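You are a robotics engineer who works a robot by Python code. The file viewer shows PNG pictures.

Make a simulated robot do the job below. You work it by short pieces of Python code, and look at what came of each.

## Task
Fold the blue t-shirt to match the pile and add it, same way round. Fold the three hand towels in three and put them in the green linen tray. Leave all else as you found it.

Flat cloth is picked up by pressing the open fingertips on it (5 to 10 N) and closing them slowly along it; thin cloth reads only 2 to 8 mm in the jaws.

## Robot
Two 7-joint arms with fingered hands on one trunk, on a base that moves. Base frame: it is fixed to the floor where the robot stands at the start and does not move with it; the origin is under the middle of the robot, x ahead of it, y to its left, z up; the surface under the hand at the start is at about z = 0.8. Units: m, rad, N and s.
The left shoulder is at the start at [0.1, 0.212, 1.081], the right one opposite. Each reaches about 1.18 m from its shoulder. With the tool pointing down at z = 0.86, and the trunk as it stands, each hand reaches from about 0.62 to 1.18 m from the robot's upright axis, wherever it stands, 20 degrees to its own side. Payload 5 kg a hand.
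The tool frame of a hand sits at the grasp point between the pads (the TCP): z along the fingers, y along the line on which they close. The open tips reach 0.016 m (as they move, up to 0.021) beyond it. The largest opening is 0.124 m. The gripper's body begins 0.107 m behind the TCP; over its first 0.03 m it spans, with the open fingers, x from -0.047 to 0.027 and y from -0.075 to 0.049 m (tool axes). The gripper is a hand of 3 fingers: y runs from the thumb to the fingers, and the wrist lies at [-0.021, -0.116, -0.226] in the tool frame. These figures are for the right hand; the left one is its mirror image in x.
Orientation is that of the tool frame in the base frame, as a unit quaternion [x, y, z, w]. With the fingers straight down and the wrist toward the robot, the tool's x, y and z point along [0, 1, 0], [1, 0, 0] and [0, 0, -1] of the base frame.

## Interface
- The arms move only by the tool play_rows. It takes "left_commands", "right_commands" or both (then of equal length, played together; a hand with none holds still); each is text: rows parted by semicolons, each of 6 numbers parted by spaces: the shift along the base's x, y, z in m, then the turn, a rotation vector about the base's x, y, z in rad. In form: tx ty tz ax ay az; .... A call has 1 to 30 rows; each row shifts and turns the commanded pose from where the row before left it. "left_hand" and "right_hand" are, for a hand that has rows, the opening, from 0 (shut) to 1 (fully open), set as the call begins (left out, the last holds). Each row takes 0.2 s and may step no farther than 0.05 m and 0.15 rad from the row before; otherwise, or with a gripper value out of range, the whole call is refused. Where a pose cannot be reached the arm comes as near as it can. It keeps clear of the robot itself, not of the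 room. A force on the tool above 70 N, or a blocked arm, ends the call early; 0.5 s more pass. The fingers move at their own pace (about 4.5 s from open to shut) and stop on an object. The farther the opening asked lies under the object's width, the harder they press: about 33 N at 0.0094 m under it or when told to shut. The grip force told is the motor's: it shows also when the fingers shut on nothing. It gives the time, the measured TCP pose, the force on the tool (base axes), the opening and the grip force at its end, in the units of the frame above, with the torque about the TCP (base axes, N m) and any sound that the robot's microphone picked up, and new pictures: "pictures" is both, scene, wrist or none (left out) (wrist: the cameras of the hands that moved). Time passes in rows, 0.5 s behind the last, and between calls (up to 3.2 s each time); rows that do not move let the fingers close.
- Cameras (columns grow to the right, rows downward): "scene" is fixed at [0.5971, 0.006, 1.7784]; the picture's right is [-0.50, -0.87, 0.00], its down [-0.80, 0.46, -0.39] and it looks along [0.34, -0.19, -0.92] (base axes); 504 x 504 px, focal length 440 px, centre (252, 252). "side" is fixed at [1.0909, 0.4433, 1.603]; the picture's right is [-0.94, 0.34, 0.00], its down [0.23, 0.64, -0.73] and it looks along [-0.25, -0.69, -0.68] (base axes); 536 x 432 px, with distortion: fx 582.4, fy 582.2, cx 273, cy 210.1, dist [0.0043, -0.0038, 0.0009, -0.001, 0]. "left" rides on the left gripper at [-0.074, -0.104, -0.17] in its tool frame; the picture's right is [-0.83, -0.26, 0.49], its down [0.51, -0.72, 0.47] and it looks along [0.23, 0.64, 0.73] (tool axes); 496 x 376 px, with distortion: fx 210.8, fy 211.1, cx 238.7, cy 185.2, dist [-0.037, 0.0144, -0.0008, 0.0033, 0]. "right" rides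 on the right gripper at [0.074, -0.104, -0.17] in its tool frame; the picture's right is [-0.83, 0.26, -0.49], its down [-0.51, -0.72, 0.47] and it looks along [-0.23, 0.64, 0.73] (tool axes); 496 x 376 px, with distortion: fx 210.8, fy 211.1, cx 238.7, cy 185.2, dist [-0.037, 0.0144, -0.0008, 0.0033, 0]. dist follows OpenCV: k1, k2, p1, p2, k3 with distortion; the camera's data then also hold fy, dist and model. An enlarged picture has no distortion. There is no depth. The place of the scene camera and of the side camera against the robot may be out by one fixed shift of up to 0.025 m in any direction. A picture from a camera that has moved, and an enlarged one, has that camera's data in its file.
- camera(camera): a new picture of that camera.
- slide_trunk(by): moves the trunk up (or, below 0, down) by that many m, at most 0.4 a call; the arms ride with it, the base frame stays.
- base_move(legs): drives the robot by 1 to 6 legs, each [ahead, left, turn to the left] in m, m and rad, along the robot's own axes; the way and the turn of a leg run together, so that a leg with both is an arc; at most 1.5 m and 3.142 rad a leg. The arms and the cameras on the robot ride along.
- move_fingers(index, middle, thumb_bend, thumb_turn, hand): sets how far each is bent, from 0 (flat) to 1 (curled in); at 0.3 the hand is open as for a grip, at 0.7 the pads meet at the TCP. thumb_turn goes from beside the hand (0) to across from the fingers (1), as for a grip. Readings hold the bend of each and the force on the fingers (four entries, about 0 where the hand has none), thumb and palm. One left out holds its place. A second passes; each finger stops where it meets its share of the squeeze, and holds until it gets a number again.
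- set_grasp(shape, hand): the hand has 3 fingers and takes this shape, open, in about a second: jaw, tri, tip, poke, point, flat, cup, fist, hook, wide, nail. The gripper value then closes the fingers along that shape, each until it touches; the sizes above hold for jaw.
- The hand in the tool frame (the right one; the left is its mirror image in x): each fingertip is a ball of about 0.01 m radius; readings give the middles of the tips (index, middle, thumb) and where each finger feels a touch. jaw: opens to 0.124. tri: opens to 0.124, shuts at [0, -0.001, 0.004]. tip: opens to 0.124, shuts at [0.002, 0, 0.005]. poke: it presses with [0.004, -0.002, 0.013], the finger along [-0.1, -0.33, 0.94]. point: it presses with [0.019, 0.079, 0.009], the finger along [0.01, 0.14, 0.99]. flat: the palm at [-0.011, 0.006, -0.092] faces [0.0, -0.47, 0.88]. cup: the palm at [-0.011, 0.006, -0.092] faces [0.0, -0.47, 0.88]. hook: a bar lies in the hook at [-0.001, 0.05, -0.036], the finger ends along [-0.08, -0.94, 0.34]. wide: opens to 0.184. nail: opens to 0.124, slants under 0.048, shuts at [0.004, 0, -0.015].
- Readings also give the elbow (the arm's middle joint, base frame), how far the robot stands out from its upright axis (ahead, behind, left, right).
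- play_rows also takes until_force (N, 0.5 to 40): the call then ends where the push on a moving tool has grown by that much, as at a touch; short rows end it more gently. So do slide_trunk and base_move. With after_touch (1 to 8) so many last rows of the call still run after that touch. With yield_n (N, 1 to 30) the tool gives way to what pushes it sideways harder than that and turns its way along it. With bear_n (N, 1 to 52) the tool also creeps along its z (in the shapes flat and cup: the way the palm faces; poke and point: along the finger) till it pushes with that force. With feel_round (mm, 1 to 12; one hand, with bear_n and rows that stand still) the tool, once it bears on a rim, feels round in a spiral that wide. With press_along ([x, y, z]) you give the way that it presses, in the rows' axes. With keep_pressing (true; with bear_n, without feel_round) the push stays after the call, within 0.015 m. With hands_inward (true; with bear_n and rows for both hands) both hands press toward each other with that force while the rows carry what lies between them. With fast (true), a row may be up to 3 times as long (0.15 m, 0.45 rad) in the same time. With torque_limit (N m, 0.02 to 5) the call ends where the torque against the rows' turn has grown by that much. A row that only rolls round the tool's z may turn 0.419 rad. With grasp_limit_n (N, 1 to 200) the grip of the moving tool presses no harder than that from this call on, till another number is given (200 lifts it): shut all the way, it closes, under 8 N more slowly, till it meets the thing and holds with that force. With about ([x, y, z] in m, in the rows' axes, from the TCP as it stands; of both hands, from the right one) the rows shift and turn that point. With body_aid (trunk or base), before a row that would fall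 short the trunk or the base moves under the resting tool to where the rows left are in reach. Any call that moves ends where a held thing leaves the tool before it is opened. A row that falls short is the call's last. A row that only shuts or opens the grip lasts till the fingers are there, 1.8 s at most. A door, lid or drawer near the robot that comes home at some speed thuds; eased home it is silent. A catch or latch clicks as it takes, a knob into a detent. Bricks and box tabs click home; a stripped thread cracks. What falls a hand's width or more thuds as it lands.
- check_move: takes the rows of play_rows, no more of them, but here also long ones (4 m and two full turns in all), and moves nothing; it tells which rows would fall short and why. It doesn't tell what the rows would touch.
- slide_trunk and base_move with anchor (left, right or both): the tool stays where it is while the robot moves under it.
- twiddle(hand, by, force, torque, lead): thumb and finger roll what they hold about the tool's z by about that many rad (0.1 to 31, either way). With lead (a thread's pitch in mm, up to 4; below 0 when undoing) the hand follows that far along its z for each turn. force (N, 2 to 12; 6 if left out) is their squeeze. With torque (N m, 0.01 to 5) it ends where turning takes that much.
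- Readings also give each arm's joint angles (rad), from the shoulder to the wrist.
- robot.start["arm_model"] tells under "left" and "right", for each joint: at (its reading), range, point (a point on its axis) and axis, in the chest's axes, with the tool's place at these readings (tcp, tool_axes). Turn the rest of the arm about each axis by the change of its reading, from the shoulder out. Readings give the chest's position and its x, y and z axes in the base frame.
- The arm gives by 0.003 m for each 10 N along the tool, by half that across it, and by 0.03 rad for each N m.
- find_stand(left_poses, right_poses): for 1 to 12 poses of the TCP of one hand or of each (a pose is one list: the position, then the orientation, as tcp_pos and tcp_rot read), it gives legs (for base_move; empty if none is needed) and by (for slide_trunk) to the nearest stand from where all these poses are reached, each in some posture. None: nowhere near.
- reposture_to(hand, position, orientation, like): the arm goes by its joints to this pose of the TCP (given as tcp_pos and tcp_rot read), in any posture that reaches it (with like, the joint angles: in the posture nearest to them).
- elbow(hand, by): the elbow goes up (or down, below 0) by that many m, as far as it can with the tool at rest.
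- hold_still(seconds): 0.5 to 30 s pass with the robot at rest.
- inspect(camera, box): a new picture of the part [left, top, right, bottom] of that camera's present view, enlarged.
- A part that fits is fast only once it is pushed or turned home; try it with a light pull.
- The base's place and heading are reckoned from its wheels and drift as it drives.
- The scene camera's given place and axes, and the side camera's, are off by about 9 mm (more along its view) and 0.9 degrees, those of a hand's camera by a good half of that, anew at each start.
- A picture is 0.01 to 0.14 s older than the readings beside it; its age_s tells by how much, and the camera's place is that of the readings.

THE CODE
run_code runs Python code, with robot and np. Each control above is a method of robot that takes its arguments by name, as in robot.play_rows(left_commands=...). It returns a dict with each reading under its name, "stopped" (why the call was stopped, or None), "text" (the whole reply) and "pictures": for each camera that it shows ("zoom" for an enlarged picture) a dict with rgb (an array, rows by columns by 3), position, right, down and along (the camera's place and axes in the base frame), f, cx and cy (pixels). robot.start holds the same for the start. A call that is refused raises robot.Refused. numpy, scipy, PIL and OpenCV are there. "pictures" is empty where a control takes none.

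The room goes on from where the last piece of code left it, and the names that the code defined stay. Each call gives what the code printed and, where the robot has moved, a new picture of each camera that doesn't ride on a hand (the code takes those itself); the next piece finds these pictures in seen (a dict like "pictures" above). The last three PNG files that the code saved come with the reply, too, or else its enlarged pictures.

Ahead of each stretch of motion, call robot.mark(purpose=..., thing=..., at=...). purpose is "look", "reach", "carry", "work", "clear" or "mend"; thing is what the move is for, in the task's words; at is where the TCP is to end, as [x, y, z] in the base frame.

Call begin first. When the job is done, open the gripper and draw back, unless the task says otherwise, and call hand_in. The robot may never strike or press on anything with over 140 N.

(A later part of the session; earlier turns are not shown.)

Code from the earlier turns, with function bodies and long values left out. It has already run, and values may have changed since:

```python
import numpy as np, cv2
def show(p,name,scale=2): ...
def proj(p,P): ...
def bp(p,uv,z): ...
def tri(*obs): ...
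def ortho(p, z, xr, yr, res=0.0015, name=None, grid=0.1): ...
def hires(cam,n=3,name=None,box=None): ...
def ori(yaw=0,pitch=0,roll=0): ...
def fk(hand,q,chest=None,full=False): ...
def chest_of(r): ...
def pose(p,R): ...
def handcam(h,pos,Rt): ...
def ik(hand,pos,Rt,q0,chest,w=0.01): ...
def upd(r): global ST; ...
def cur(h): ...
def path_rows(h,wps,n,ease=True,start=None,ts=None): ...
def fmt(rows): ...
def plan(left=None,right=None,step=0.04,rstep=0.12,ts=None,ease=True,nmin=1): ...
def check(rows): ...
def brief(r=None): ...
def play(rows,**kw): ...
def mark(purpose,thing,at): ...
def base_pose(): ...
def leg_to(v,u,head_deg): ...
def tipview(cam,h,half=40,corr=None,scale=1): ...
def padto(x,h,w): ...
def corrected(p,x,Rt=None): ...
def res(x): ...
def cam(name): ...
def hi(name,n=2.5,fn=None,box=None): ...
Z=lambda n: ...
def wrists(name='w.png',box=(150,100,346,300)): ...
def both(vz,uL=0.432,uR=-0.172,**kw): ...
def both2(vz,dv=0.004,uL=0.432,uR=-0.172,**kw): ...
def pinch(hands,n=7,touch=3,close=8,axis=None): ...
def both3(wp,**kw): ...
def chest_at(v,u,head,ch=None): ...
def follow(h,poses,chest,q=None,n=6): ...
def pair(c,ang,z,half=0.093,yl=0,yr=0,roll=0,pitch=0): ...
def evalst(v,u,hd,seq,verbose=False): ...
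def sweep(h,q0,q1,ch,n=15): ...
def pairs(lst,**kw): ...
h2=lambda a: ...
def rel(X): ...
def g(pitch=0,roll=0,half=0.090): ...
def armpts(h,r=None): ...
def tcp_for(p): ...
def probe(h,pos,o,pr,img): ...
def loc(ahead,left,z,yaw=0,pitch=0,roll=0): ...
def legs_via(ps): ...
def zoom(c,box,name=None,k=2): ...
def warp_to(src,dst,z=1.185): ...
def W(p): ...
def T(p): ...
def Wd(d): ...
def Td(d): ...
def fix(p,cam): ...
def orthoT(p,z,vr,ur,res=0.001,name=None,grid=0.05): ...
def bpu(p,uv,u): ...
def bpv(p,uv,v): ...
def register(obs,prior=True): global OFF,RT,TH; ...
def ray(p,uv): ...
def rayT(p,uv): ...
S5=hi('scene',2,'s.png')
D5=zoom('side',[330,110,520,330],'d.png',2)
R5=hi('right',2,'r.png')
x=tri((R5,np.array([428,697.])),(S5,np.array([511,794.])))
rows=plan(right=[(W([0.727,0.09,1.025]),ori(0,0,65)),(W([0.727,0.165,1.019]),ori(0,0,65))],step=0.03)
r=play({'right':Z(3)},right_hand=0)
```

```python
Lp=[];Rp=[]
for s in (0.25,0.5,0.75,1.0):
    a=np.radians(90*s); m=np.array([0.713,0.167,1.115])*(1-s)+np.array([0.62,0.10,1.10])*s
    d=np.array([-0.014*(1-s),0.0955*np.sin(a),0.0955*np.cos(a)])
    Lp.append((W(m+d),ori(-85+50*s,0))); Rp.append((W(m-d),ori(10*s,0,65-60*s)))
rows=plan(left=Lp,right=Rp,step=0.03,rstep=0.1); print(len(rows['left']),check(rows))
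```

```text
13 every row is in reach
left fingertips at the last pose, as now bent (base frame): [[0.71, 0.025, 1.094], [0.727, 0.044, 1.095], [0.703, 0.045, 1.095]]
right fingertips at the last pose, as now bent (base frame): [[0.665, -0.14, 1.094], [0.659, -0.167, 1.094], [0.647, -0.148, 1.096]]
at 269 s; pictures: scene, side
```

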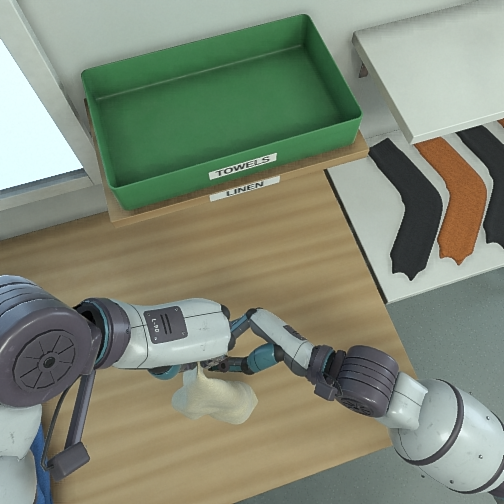

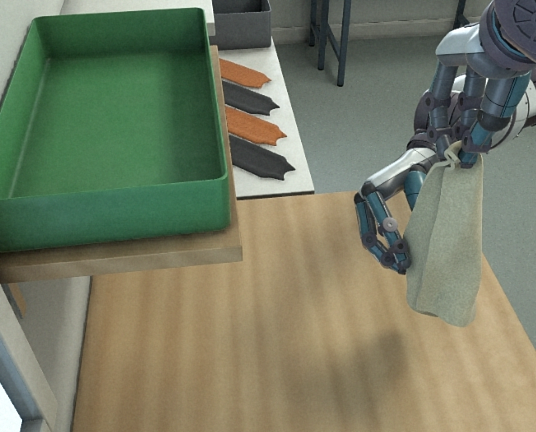

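```python
mark('work','beige hand towel',Lp[-1][0])
r=play(rows); brief()
D7=zoom('side',[346,130,536,330],'d.png',2)
R7=hi('right',2,'r.png'); L7=hi('left',2,'l.png')
```

```text
t 272.5 stopped: None
  left T [0.6194 0.1909 1.1025] yaw,roll,-pitch [-35.5  -0.4  -0.6] F [-4.3, -11.0, 2.5] w 0.0 g 33.2 elbowT [0.29 0.65 1.32]
  right T [0.619  0.0059 1.0988] yaw,roll,-pitch [10.   4.9  0.2] F [3.6, 10.4, -2.1] w 0.0 g 33.3 elbowT [ 0.36 -0.42  1.13]
at 275 s; pictures: scene, side, d.png, r.png, l.png
```

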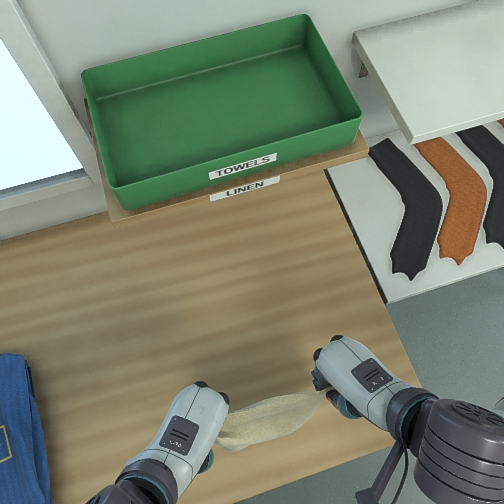

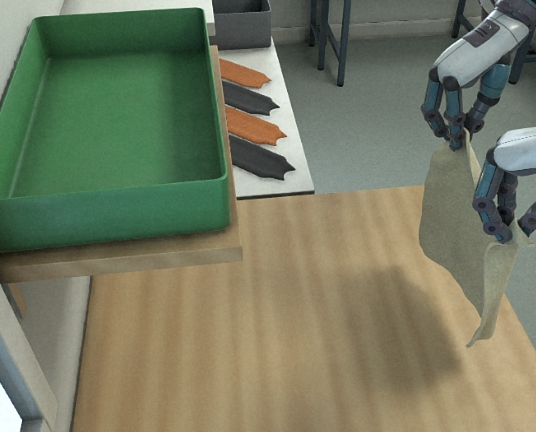

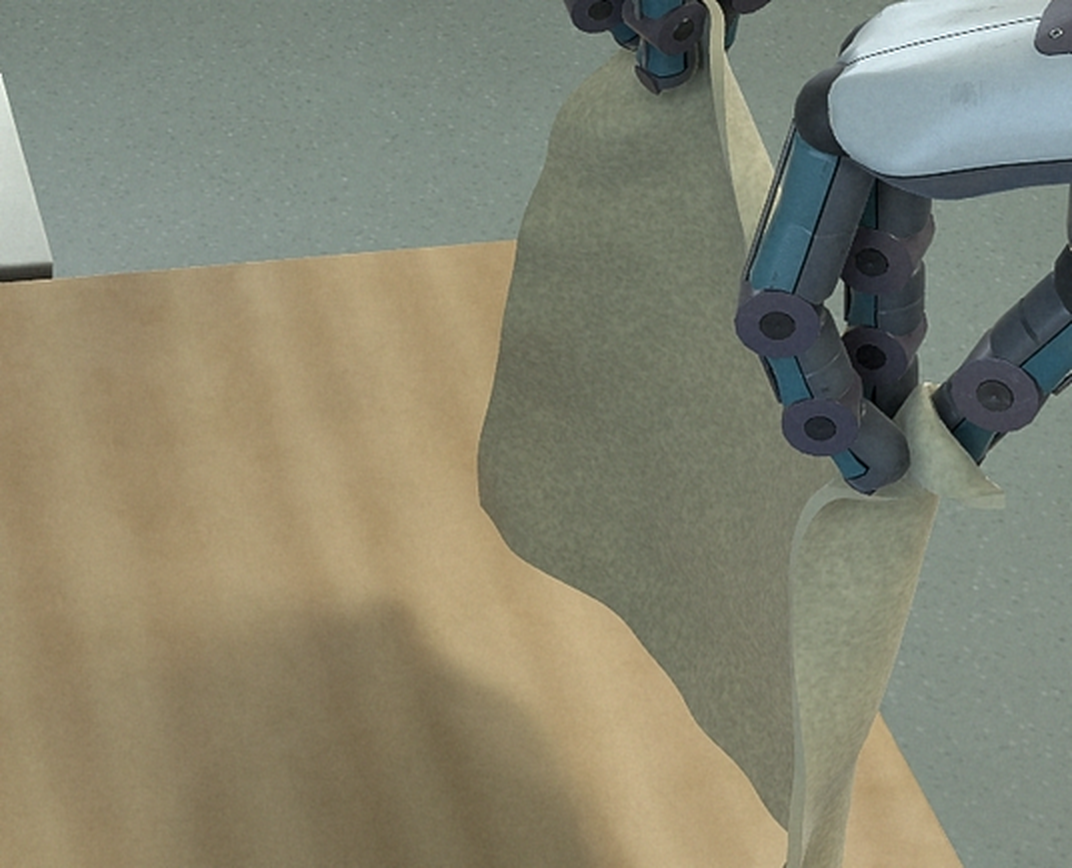

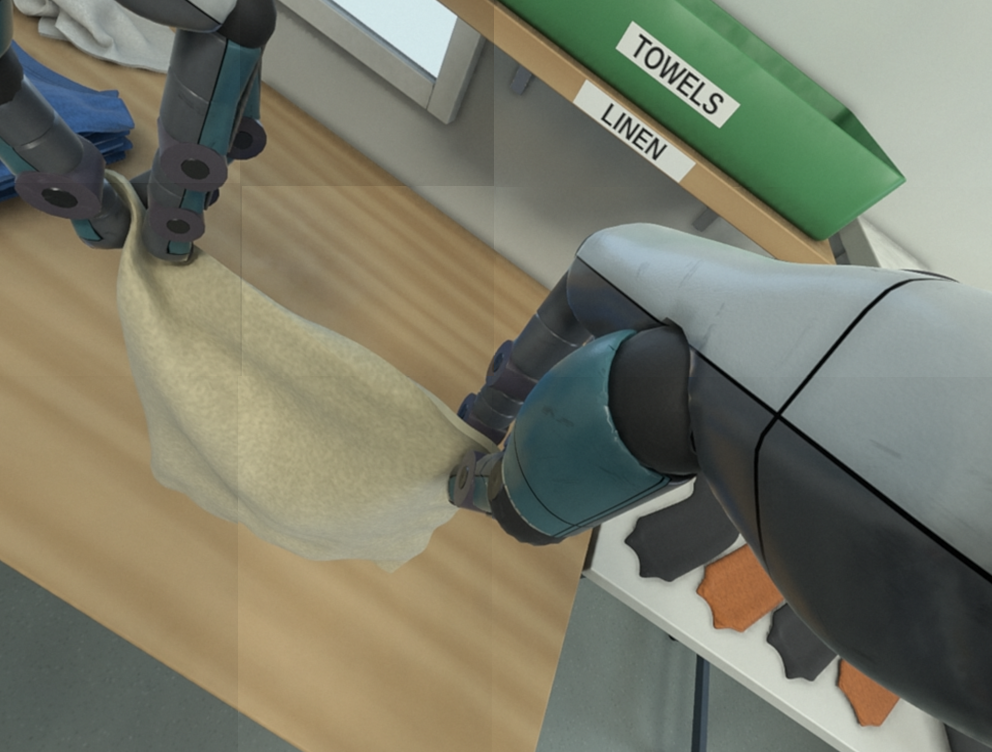

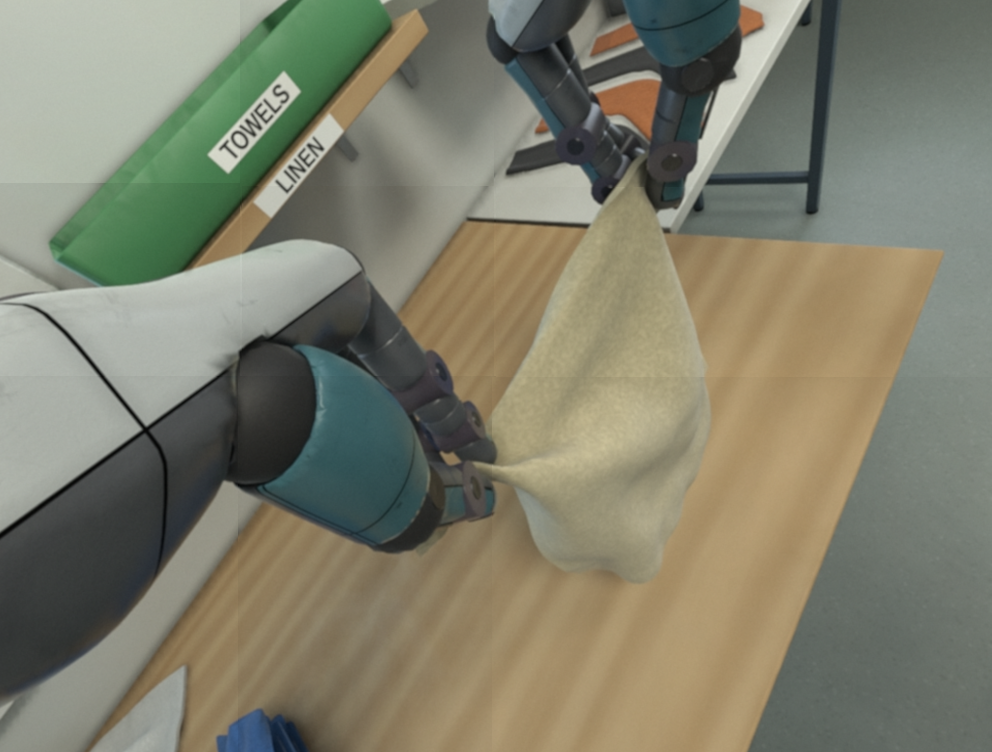

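```python
D8=hi('side',2,'d.png')
Sz=zoom('scene',[190,360,350,480],'sz.png',2)
x=tri((R7,np.array([390,572.])),(D8,np.array([839,492.]))); print('C',T(x[0]).round(4),x[1])
x=tri((R7,np.array([153,472.])),(D8,np.array([934,694.]))); print('B',T(x[0]).round(4),x[1])
for nm,uv in (('B',(934,694)),('C',(839,492))):
    o,d=rayT(D8,uv)
    for z in (0.84,0.86,0.88,0.9): 
        X=o+d*(z-o[2])/d[2]; print(nm,X.round(3),proj(R7,W(X)).round(0),proj(L7,W(X)).round(0))
```

```text
C [ 0.6171 -0.0213  0.8386] [0.0021, 0.0021]
B [0.593  0.1949 0.826 ] [0.0159, 0.0159]
B [0.614 0.195 0.84 ] [192. 443.] [608. 563.]
B [0.623 0.208 0.86 ] [188. 419.] [586. 566.]
B [0.633 0.22  0.88 ] [184. 393.] [562. 569.]
B [0.643 0.232 0.9  ] [179. 366.] [538. 572.]
C [ 0.617 -0.018  0.84 ] [385. 571.] [704. 372.]
C [0.626 0.    0.86 ] [381. 547.] [684. 375.]
C [0.636 0.018 0.88 ] [376. 521.] [663. 377.]
C [0.646 0.036 0.9  ] [371. 495.] [641. 380.]
at 275 s; pictures: d.png, sz.png
```

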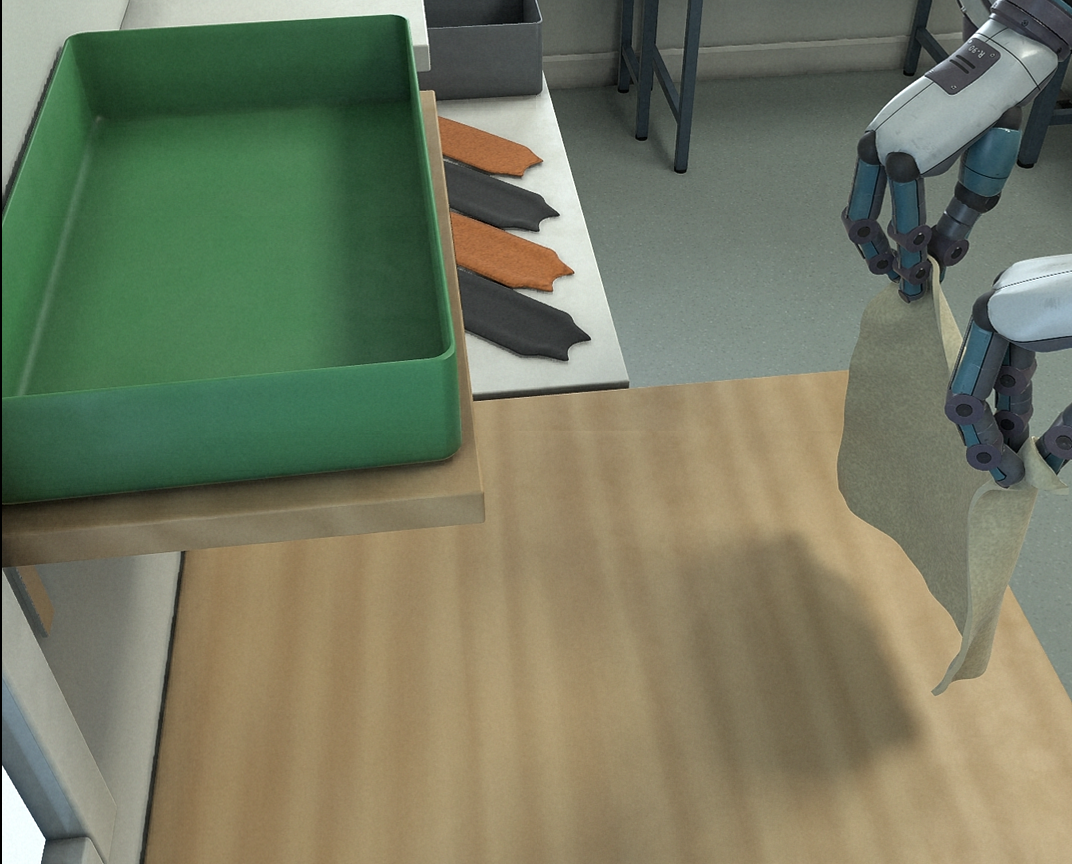

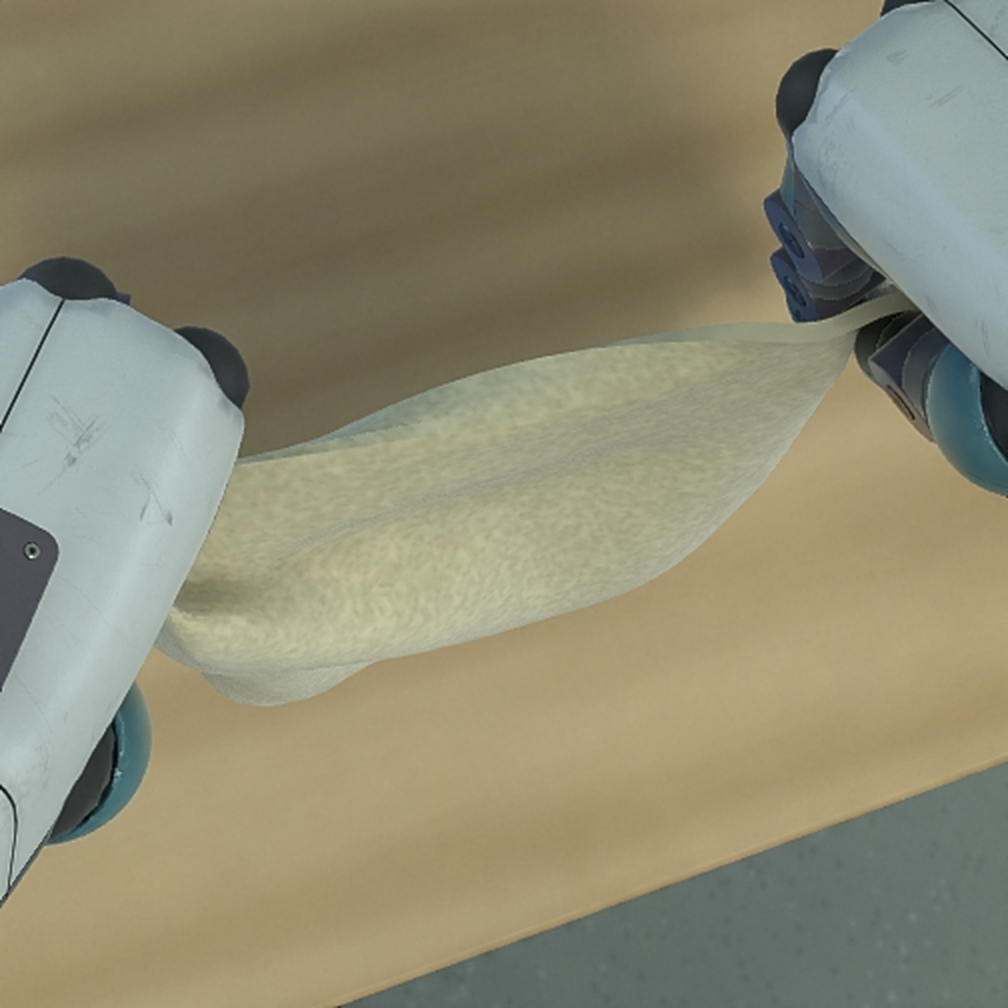

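```python
def two(v,z,uc=0.10,half=0.086,yl=-15,yr=10,pl=20,pr=0,dzl=0,dvl=0,rl=0,rr=0):
    return (W([v+dvl,uc+half,z+dzl]),ori(yl,pl,rl)),(W([v,uc-half,z]),ori(yr,pr,rr))
def twos(lst,**kw): return plan(left=[a for a,b in lst],right=[b for a,b in lst],**kw)
for v in (0.47,0.50,0.53):
    rows=twos([two(0.57,1.10,yl=-25,pl=10),two(v,1.08,pl=20,dzl=-0.01)]); print(v,check(rows)[:400])
```

```text
0.47 left hand would fall short: row 6, 7 (row 6: joint 4 at its end (1 is at the shoulder); short by 0.026 m and 0.052 rad; the last pose is in reach with the trunk moved by -0.3 m; with body_aid the robot looks for a place from which the rows are in reach)
left fingertips at the last pose, as now bent (base frame): [[0.569, 0.059, 1.063], [0.58, 0.083, 1.064], [0.557, 0.077, 1.059]]
right fingertips 
0.5 left hand would fall short: row 6, 7 (row 6: joint 4 at its end (1 is at the shoulder); short by 0.003 m and 0.017 rad; the last pose is in reach with the trunk moved by 0.05 m; with body_aid the robot looks for a place from which the rows are in reach)
left fingertips at the last pose, as now bent (base frame): [[0.598, 0.051, 1.064], [0.609, 0.075, 1.064], [0.586, 0.068, 1.059]]
right fingertips
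0.53 every row is in reach
left fingertips at the last pose, as now bent (base frame): [[0.627, 0.043, 1.064], [0.637, 0.067, 1.064], [0.615, 0.06, 1.059]]
right fingertips at the last pose, as now bent (base frame): [[0.582, -0.109, 1.075], [0.575, -0.135, 1.077], [0.564, -0.116, 1.077]]
at 275 s; pictures: scene, side
```

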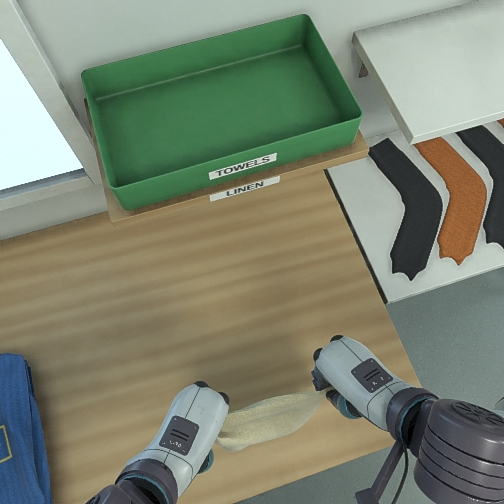

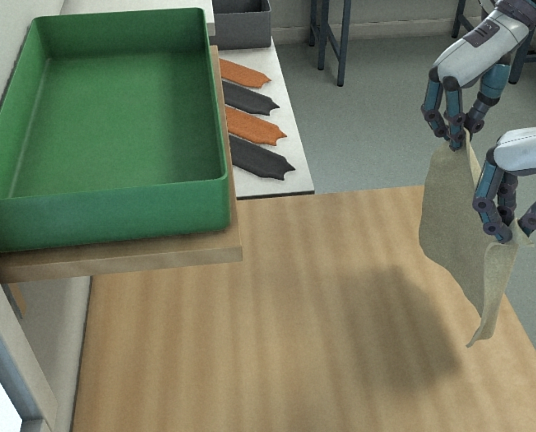

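```python
rows=twos([two(0.59,1.095,yl=-25,pl=10),two(0.55,1.075,pl=24,dzl=-0.008,half=0.085)],step=0.03,rstep=0.1); print(check(rows)[:100])
r=play(rows); brief()
D8=zoom('side',[366,130,536,400],'d.png',2)
R7=hi('right',2,'r.png'); L7=hi('left',2,'l.png')
```

```text
every row is in reach
left fingertips at the last pose, as now bent (base frame): [[0.646, 0.036, 1.
t 276.8 stopped: None
  left T [0.5503 0.1884 1.0653] yaw,roll,-pitch [-14.6   0.3 -23.7] F [-1.3, -2.7, 1.0] w 0.0 g 33.1 elbowT [0.24 0.68 1.26]
  right T [0.55   0.0133 1.0758] yaw,roll,-pitch [ 9.8 -0.1 -0.1] F [0.9, 2.1, -0.5] w 0.0 g 32.6 elbowT [ 0.35 -0.42  1.12]
at 280 s; pictures: scene, side, d.png, r.png, l.png
```

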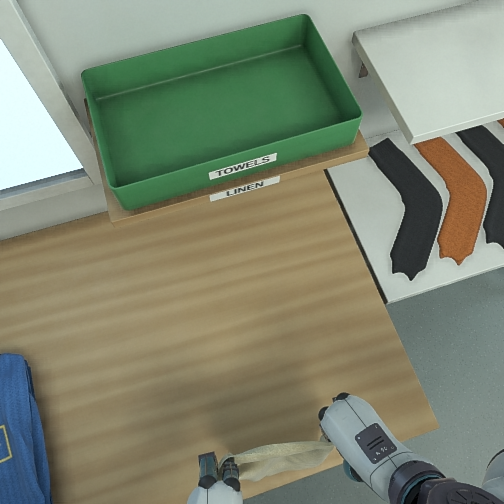

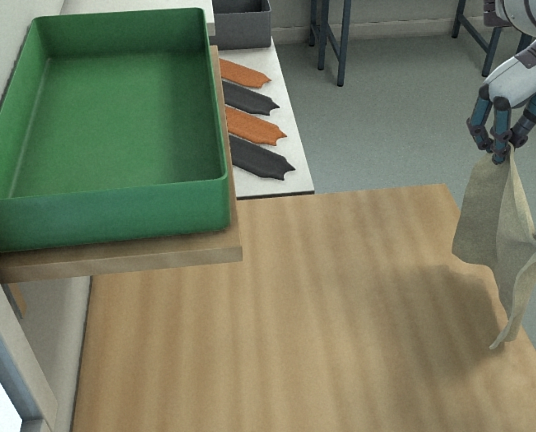

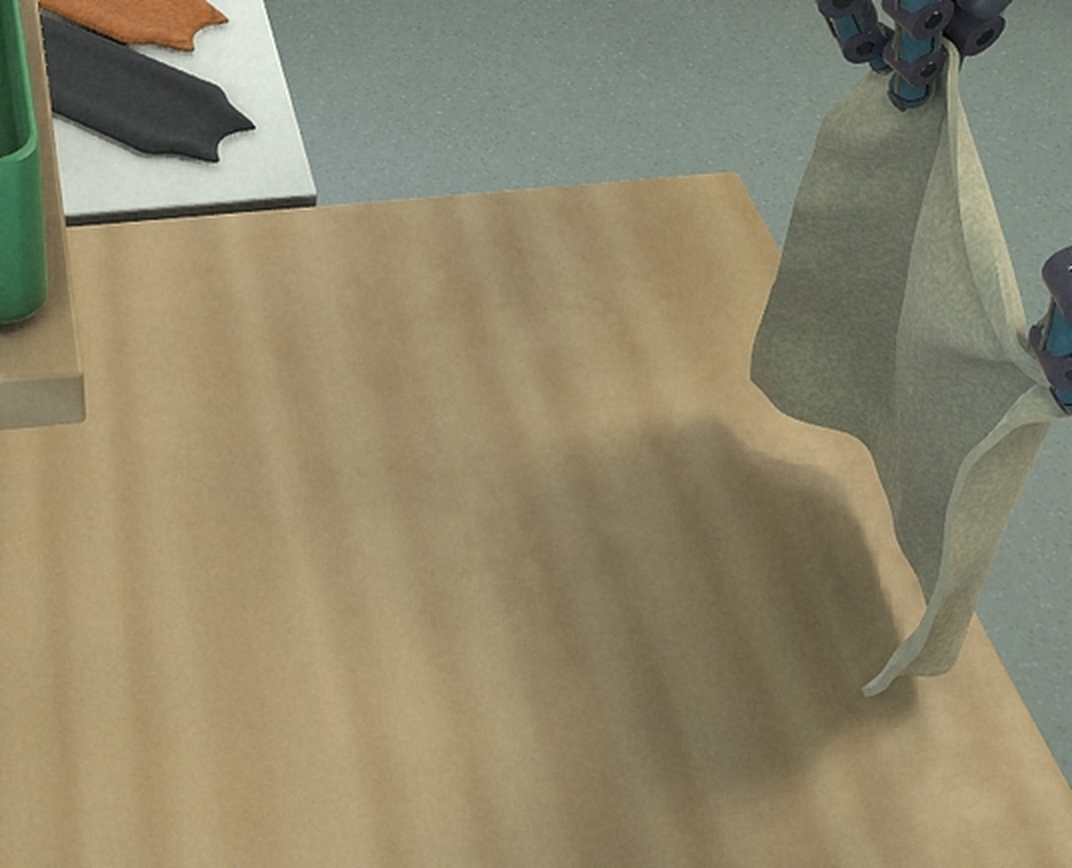

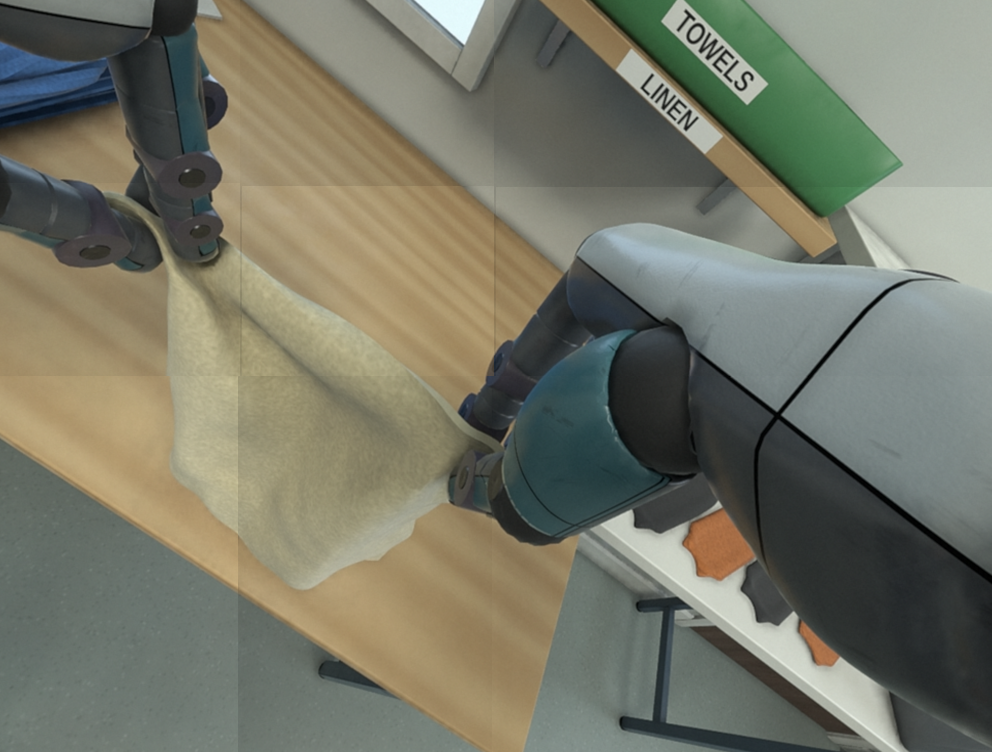

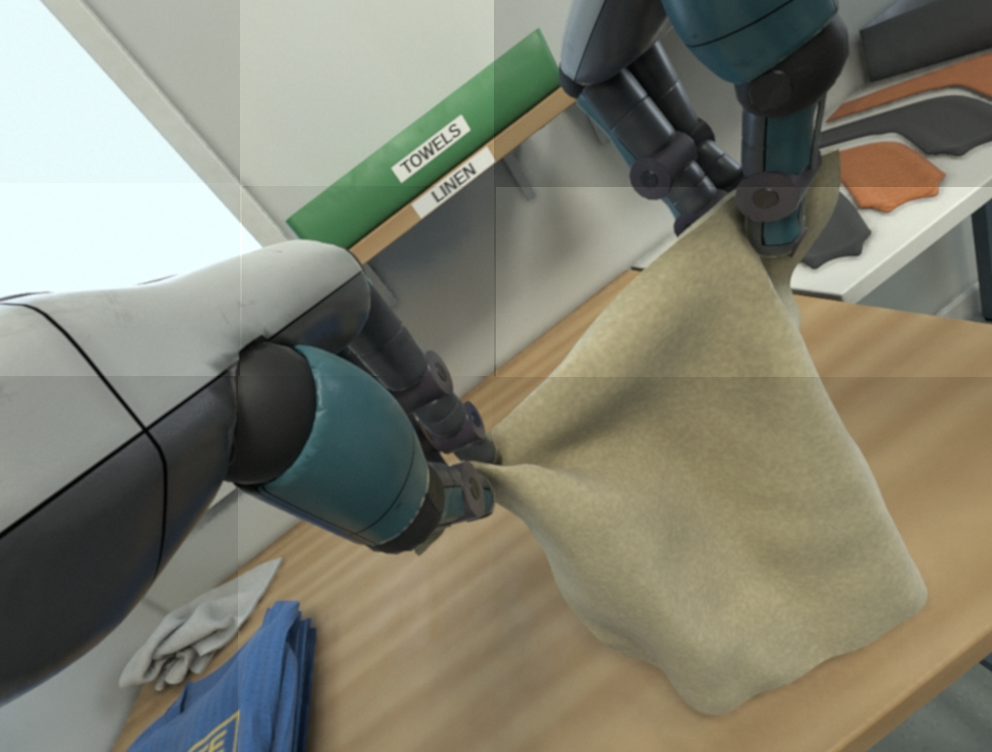

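```python
kw=dict(half=0.085,dzl=-0.01)
seq=[two(0.68,1.10,pl=24,**kw),two(0.80,1.085,pl=24,**kw),two(0.80,1.05,pl=24,**kw),two(0.765,1.01,pl=24,**kw),two(0.705,0.95,pl=22,pr=5,**kw),two(0.635,0.885,pl=15,pr=5,**kw)]
rows=twos(seq,step=0.03,rstep=0.1); print(len(rows['left']),check(rows)[:100])
mark('work','beige hand towel',seq[-1][0][0])
r=play(rows); brief()
S9=hi('scene',2.5); o=orthoT(S9,0.803,(0.5,0.95),(-0.15,0.35),res=0.0006,name='o1.png')
D9=hi('side',2,'d.png'); L9=hi('left',2,'l.png')
```

```text
26 every row is in reach
left fingertips at the last pose, as now bent (base frame): [[0.726, 0.01, 0.8
t 285.7 stopped: None
  left T [0.6355 0.1856 0.8747] yaw,roll,-pitch [-14.9  -0.  -15.2] F [-1.5, -1.5, 0.7] w 0.0 g 32.9 elbowT [0.29 0.63 1.18]
  right T [0.6353 0.0154 0.8849] yaw,roll,-pitch [10.2 -0.1 -5.2] F [0.3, 1.0, 0.0] w 0.0 g 33.2 elbowT [ 0.31 -0.42  1.04]
at 286 s; pictures: scene, side, o1.png, d.png, l.png
```

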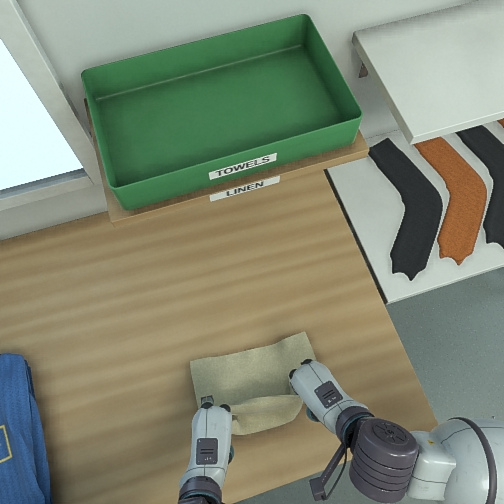

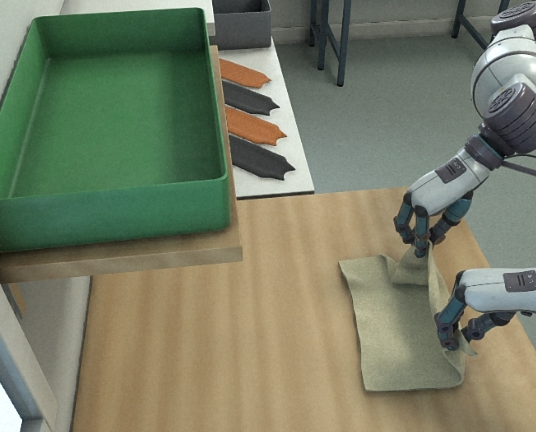

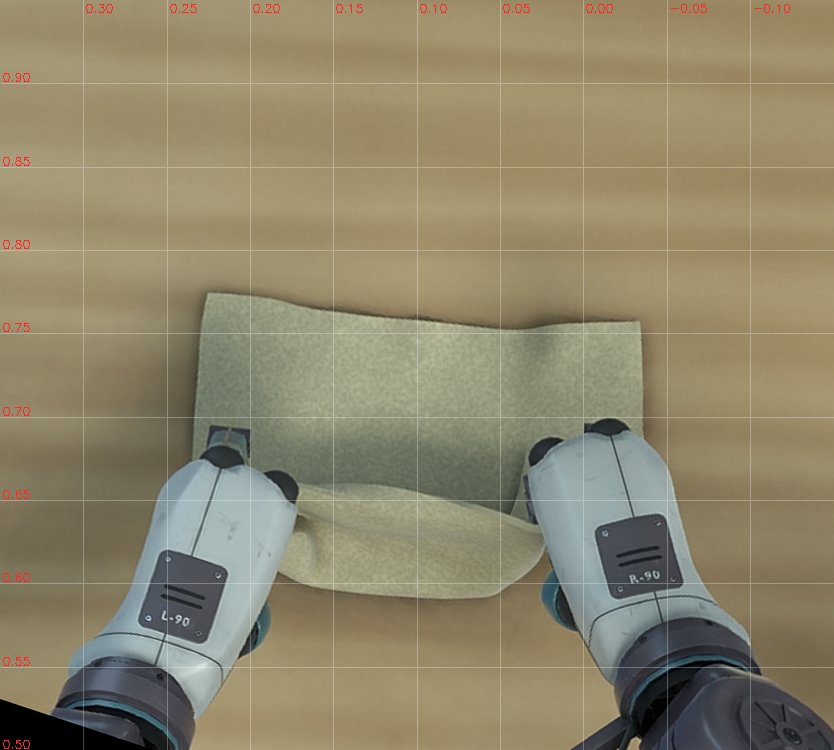

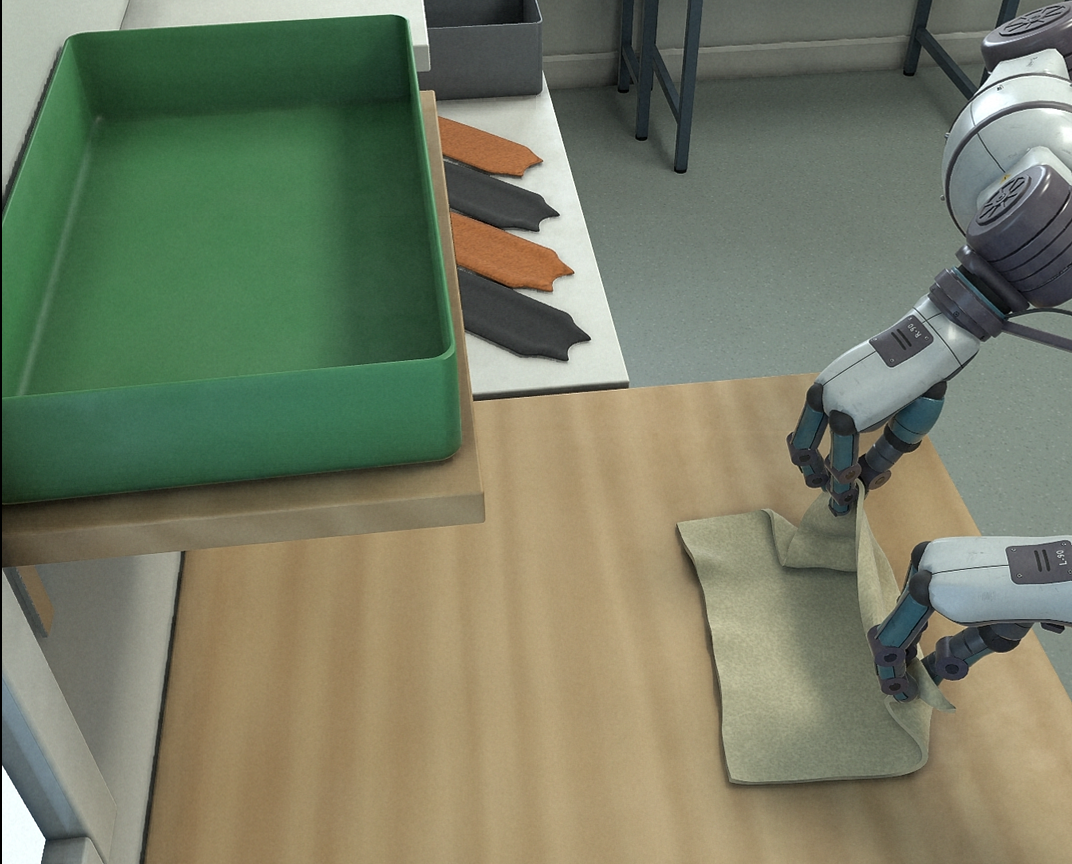

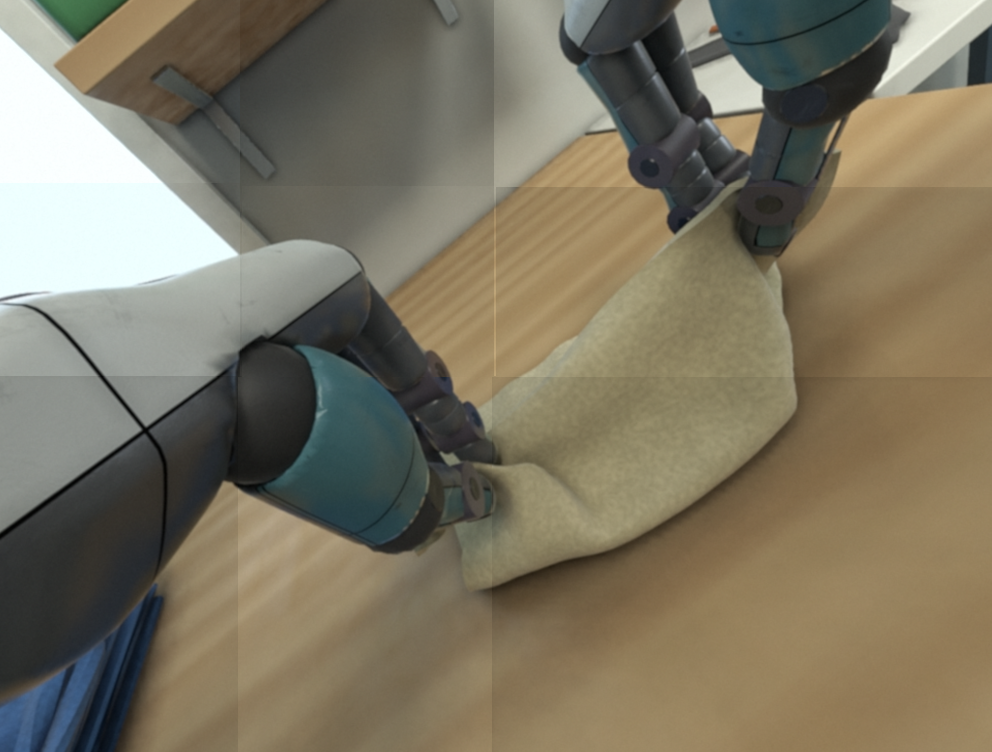

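```python
D9z=zoom('side',[325,225,495,400],'d.png',2)
R9=hi('right',2,'r.png')
```

```text
at 286 s; pictures: d.png, r.png
```

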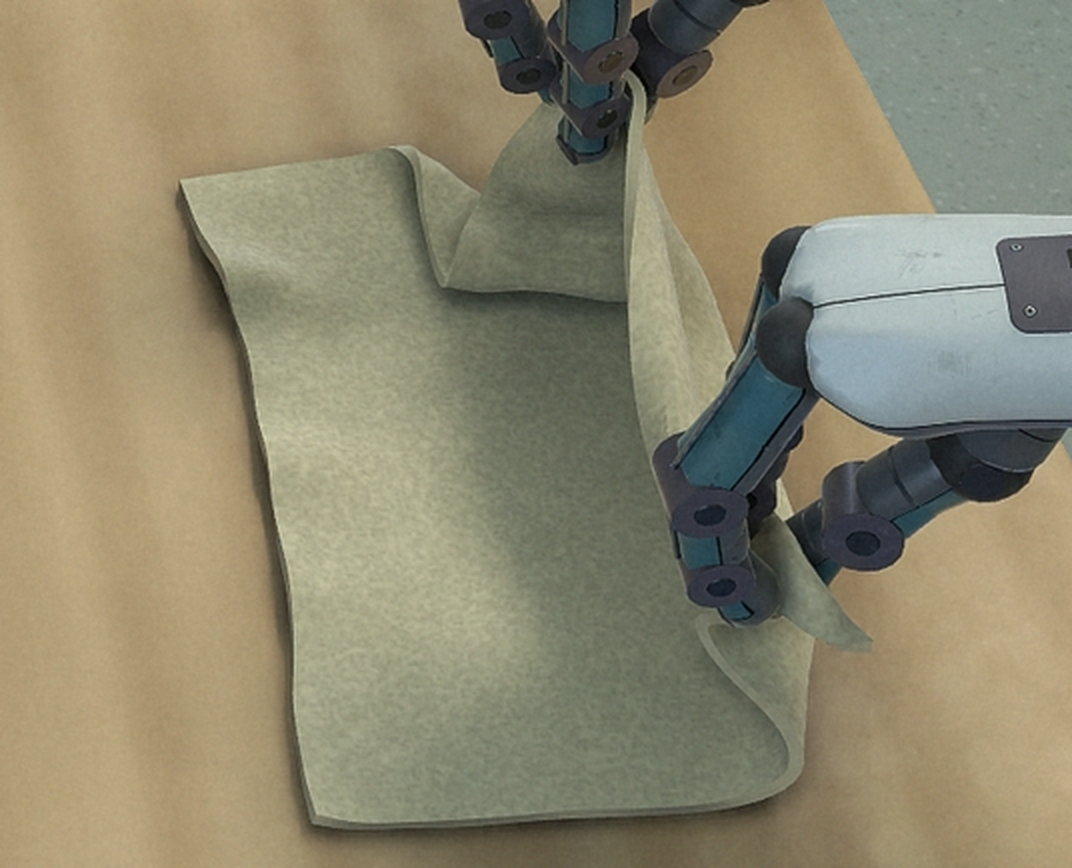

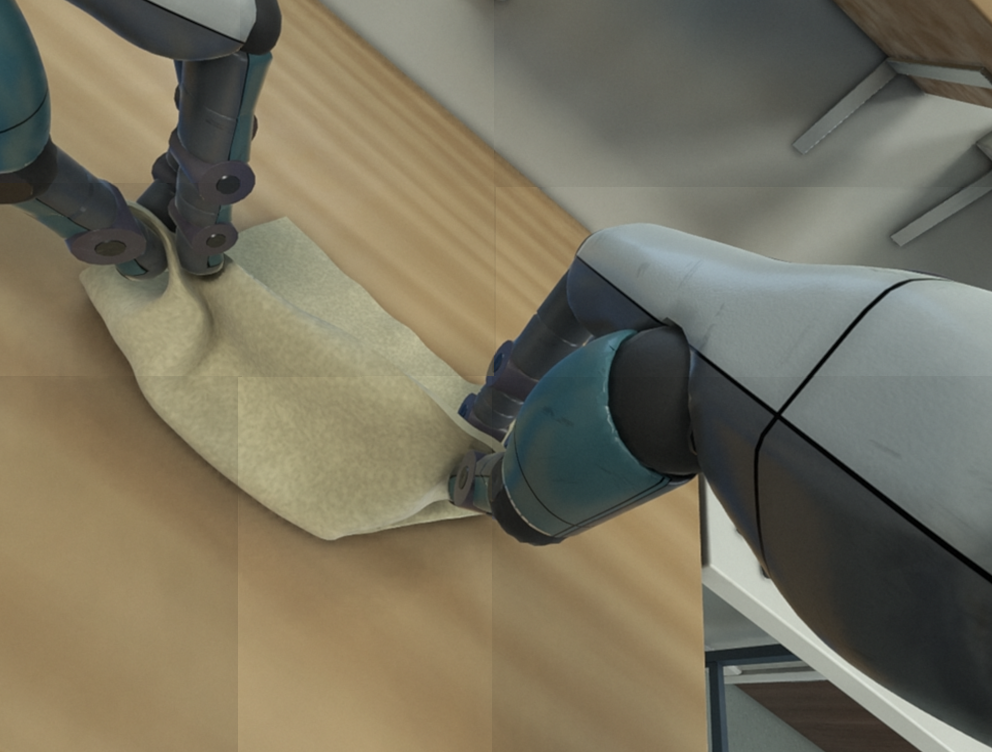

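```python
kw=dict(half=0.085,dzl=-0.008)
seq=[two(0.59,0.905,uc=0.094,pl=15,pr=10,**kw),two(0.535,0.885,uc=0.088,pl=15,pr=15,**kw)]
rows=twos(seq,step=0.025,rstep=0.1); print(len(rows['left']),check(rows)[:100])
mark('work','beige hand towel',seq[-1][0][0])
r=play(rows); brief()
S9=hi('scene',2.5); o=orthoT(S9,0.803,(0.45,0.9),(-0.15,0.35),res=0.0006,name='o1.png')
D9z=zoom('side',[336,215,536,415],'d.png',2); L9=hi('left',2,'l.png')
```

```text
7 every row is in reach
left fingertips at the last pose, as now bent (base frame): [[0.626, 0.025, 0.
t 287.6 stopped: None
  left T [0.5352 0.1734 0.8769] yaw,roll,-pitch [-14.9   0.1 -14.7] F [-0.7, -1.3, 0.6] w 0.0 g 32.7 elbowT [0.26 0.65 1.17]
  right T [0.5357 0.0029 0.8852] yaw,roll,-pitch [ 10.    0.3 -14.8] F [0.3, 1.0, 0.0] w 0.0 g 33.0 elbowT [ 0.24 -0.47  1.02]
at 288 s; pictures: scene, side, o1.png, d.png, l.png
```

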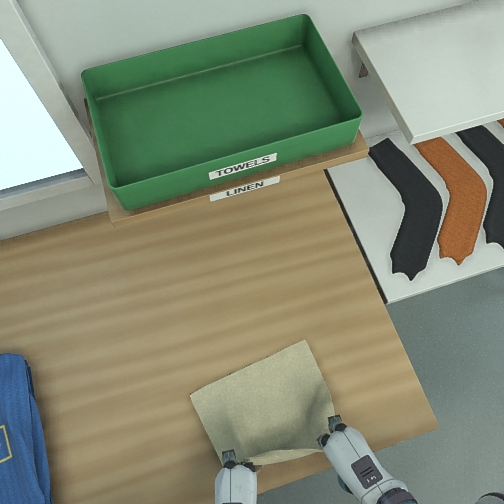

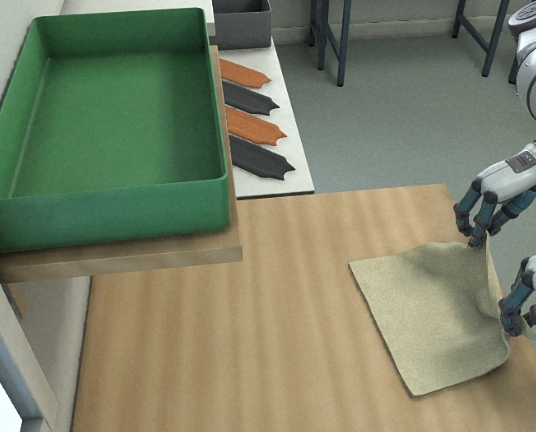

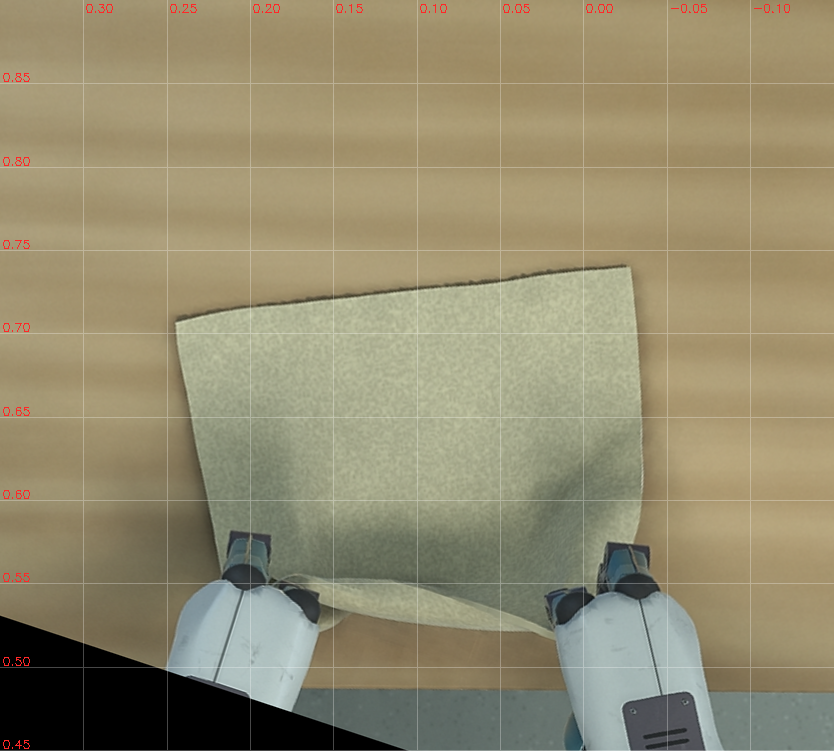

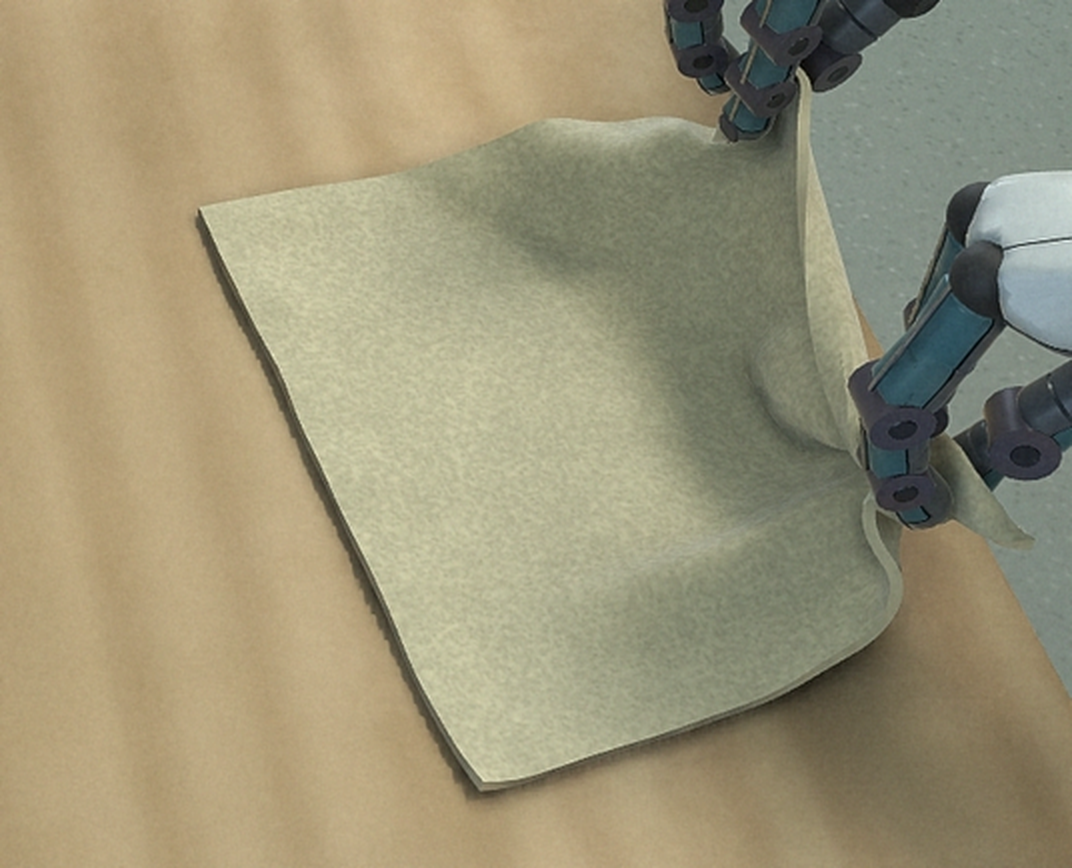

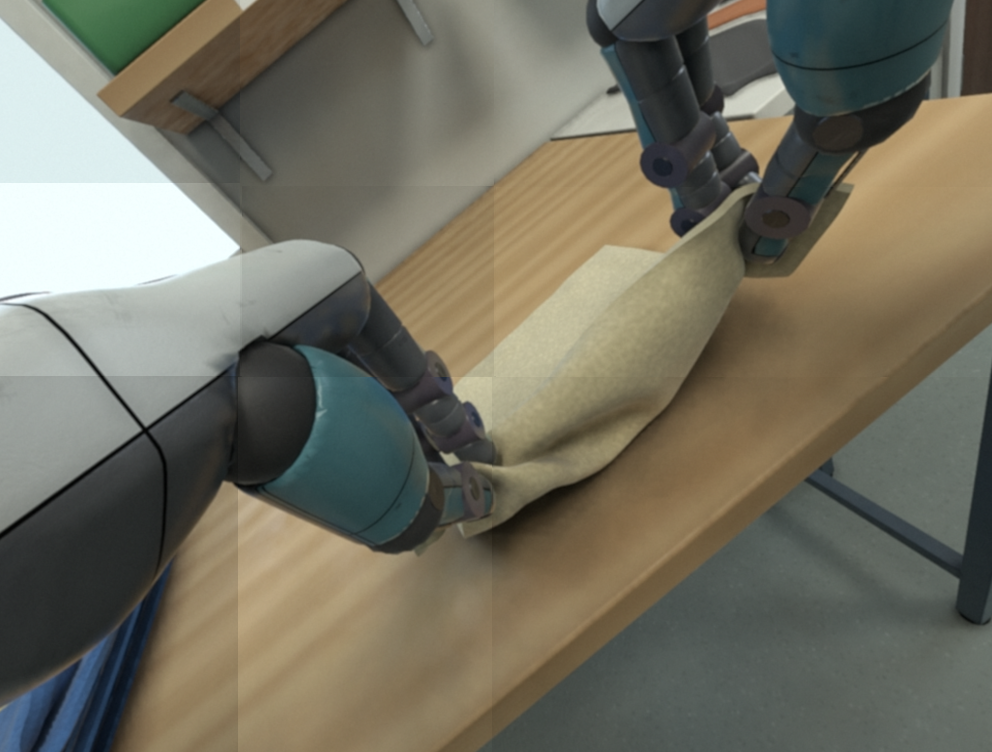

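```python
Lp=[(W([0.56,0.174,0.868]),ori(-22,5)),(W([0.585,0.175,0.838]),ori(-30,-5))]
Rp=[(W([0.575,0.004,0.878]),ori(10,-8)),(W([0.610,0.006,0.842]),ori(10,-28))]
rows=plan(left=Lp,right=Rp,step=0.02,rstep=0.1); print(len(rows['left']),check(rows)[:100])
mark('work','beige hand towel',Lp[-1][0])
r=play(rows); brief()
S9=hi('scene',2.5); o=orthoT(S9,0.806,(0.45,0.85),(-0.15,0.35),res=0.0006,name='o1.png')
D9z=zoom('side',[336,215,536,415],'d.png',2); L9=hi('left',2,'l.png')
```

```text
10 every row is in reach
left fingertips at the last pose, as now bent (base frame): [[0.67, 0.015, 0.8
t 290.1 stopped: None
  left T [0.5845 0.1755 0.8372] yaw,roll,-pitch [-29.8   0.1   5.2] F [-0.5, -0.3, 0.4] w 0.0 g 32.6 elbowT [0.32 0.61 1.22]
  right T [0.6101 0.0058 0.842 ] yaw,roll,-pitch [10.   0.2 27.8] F [-0.1, 0.0, -0.2] w 0.0 g 33.3 elbowT [ 0.35 -0.37  1.05]
at 290 s; pictures: scene, side, o1.png, d.png, l.png
```

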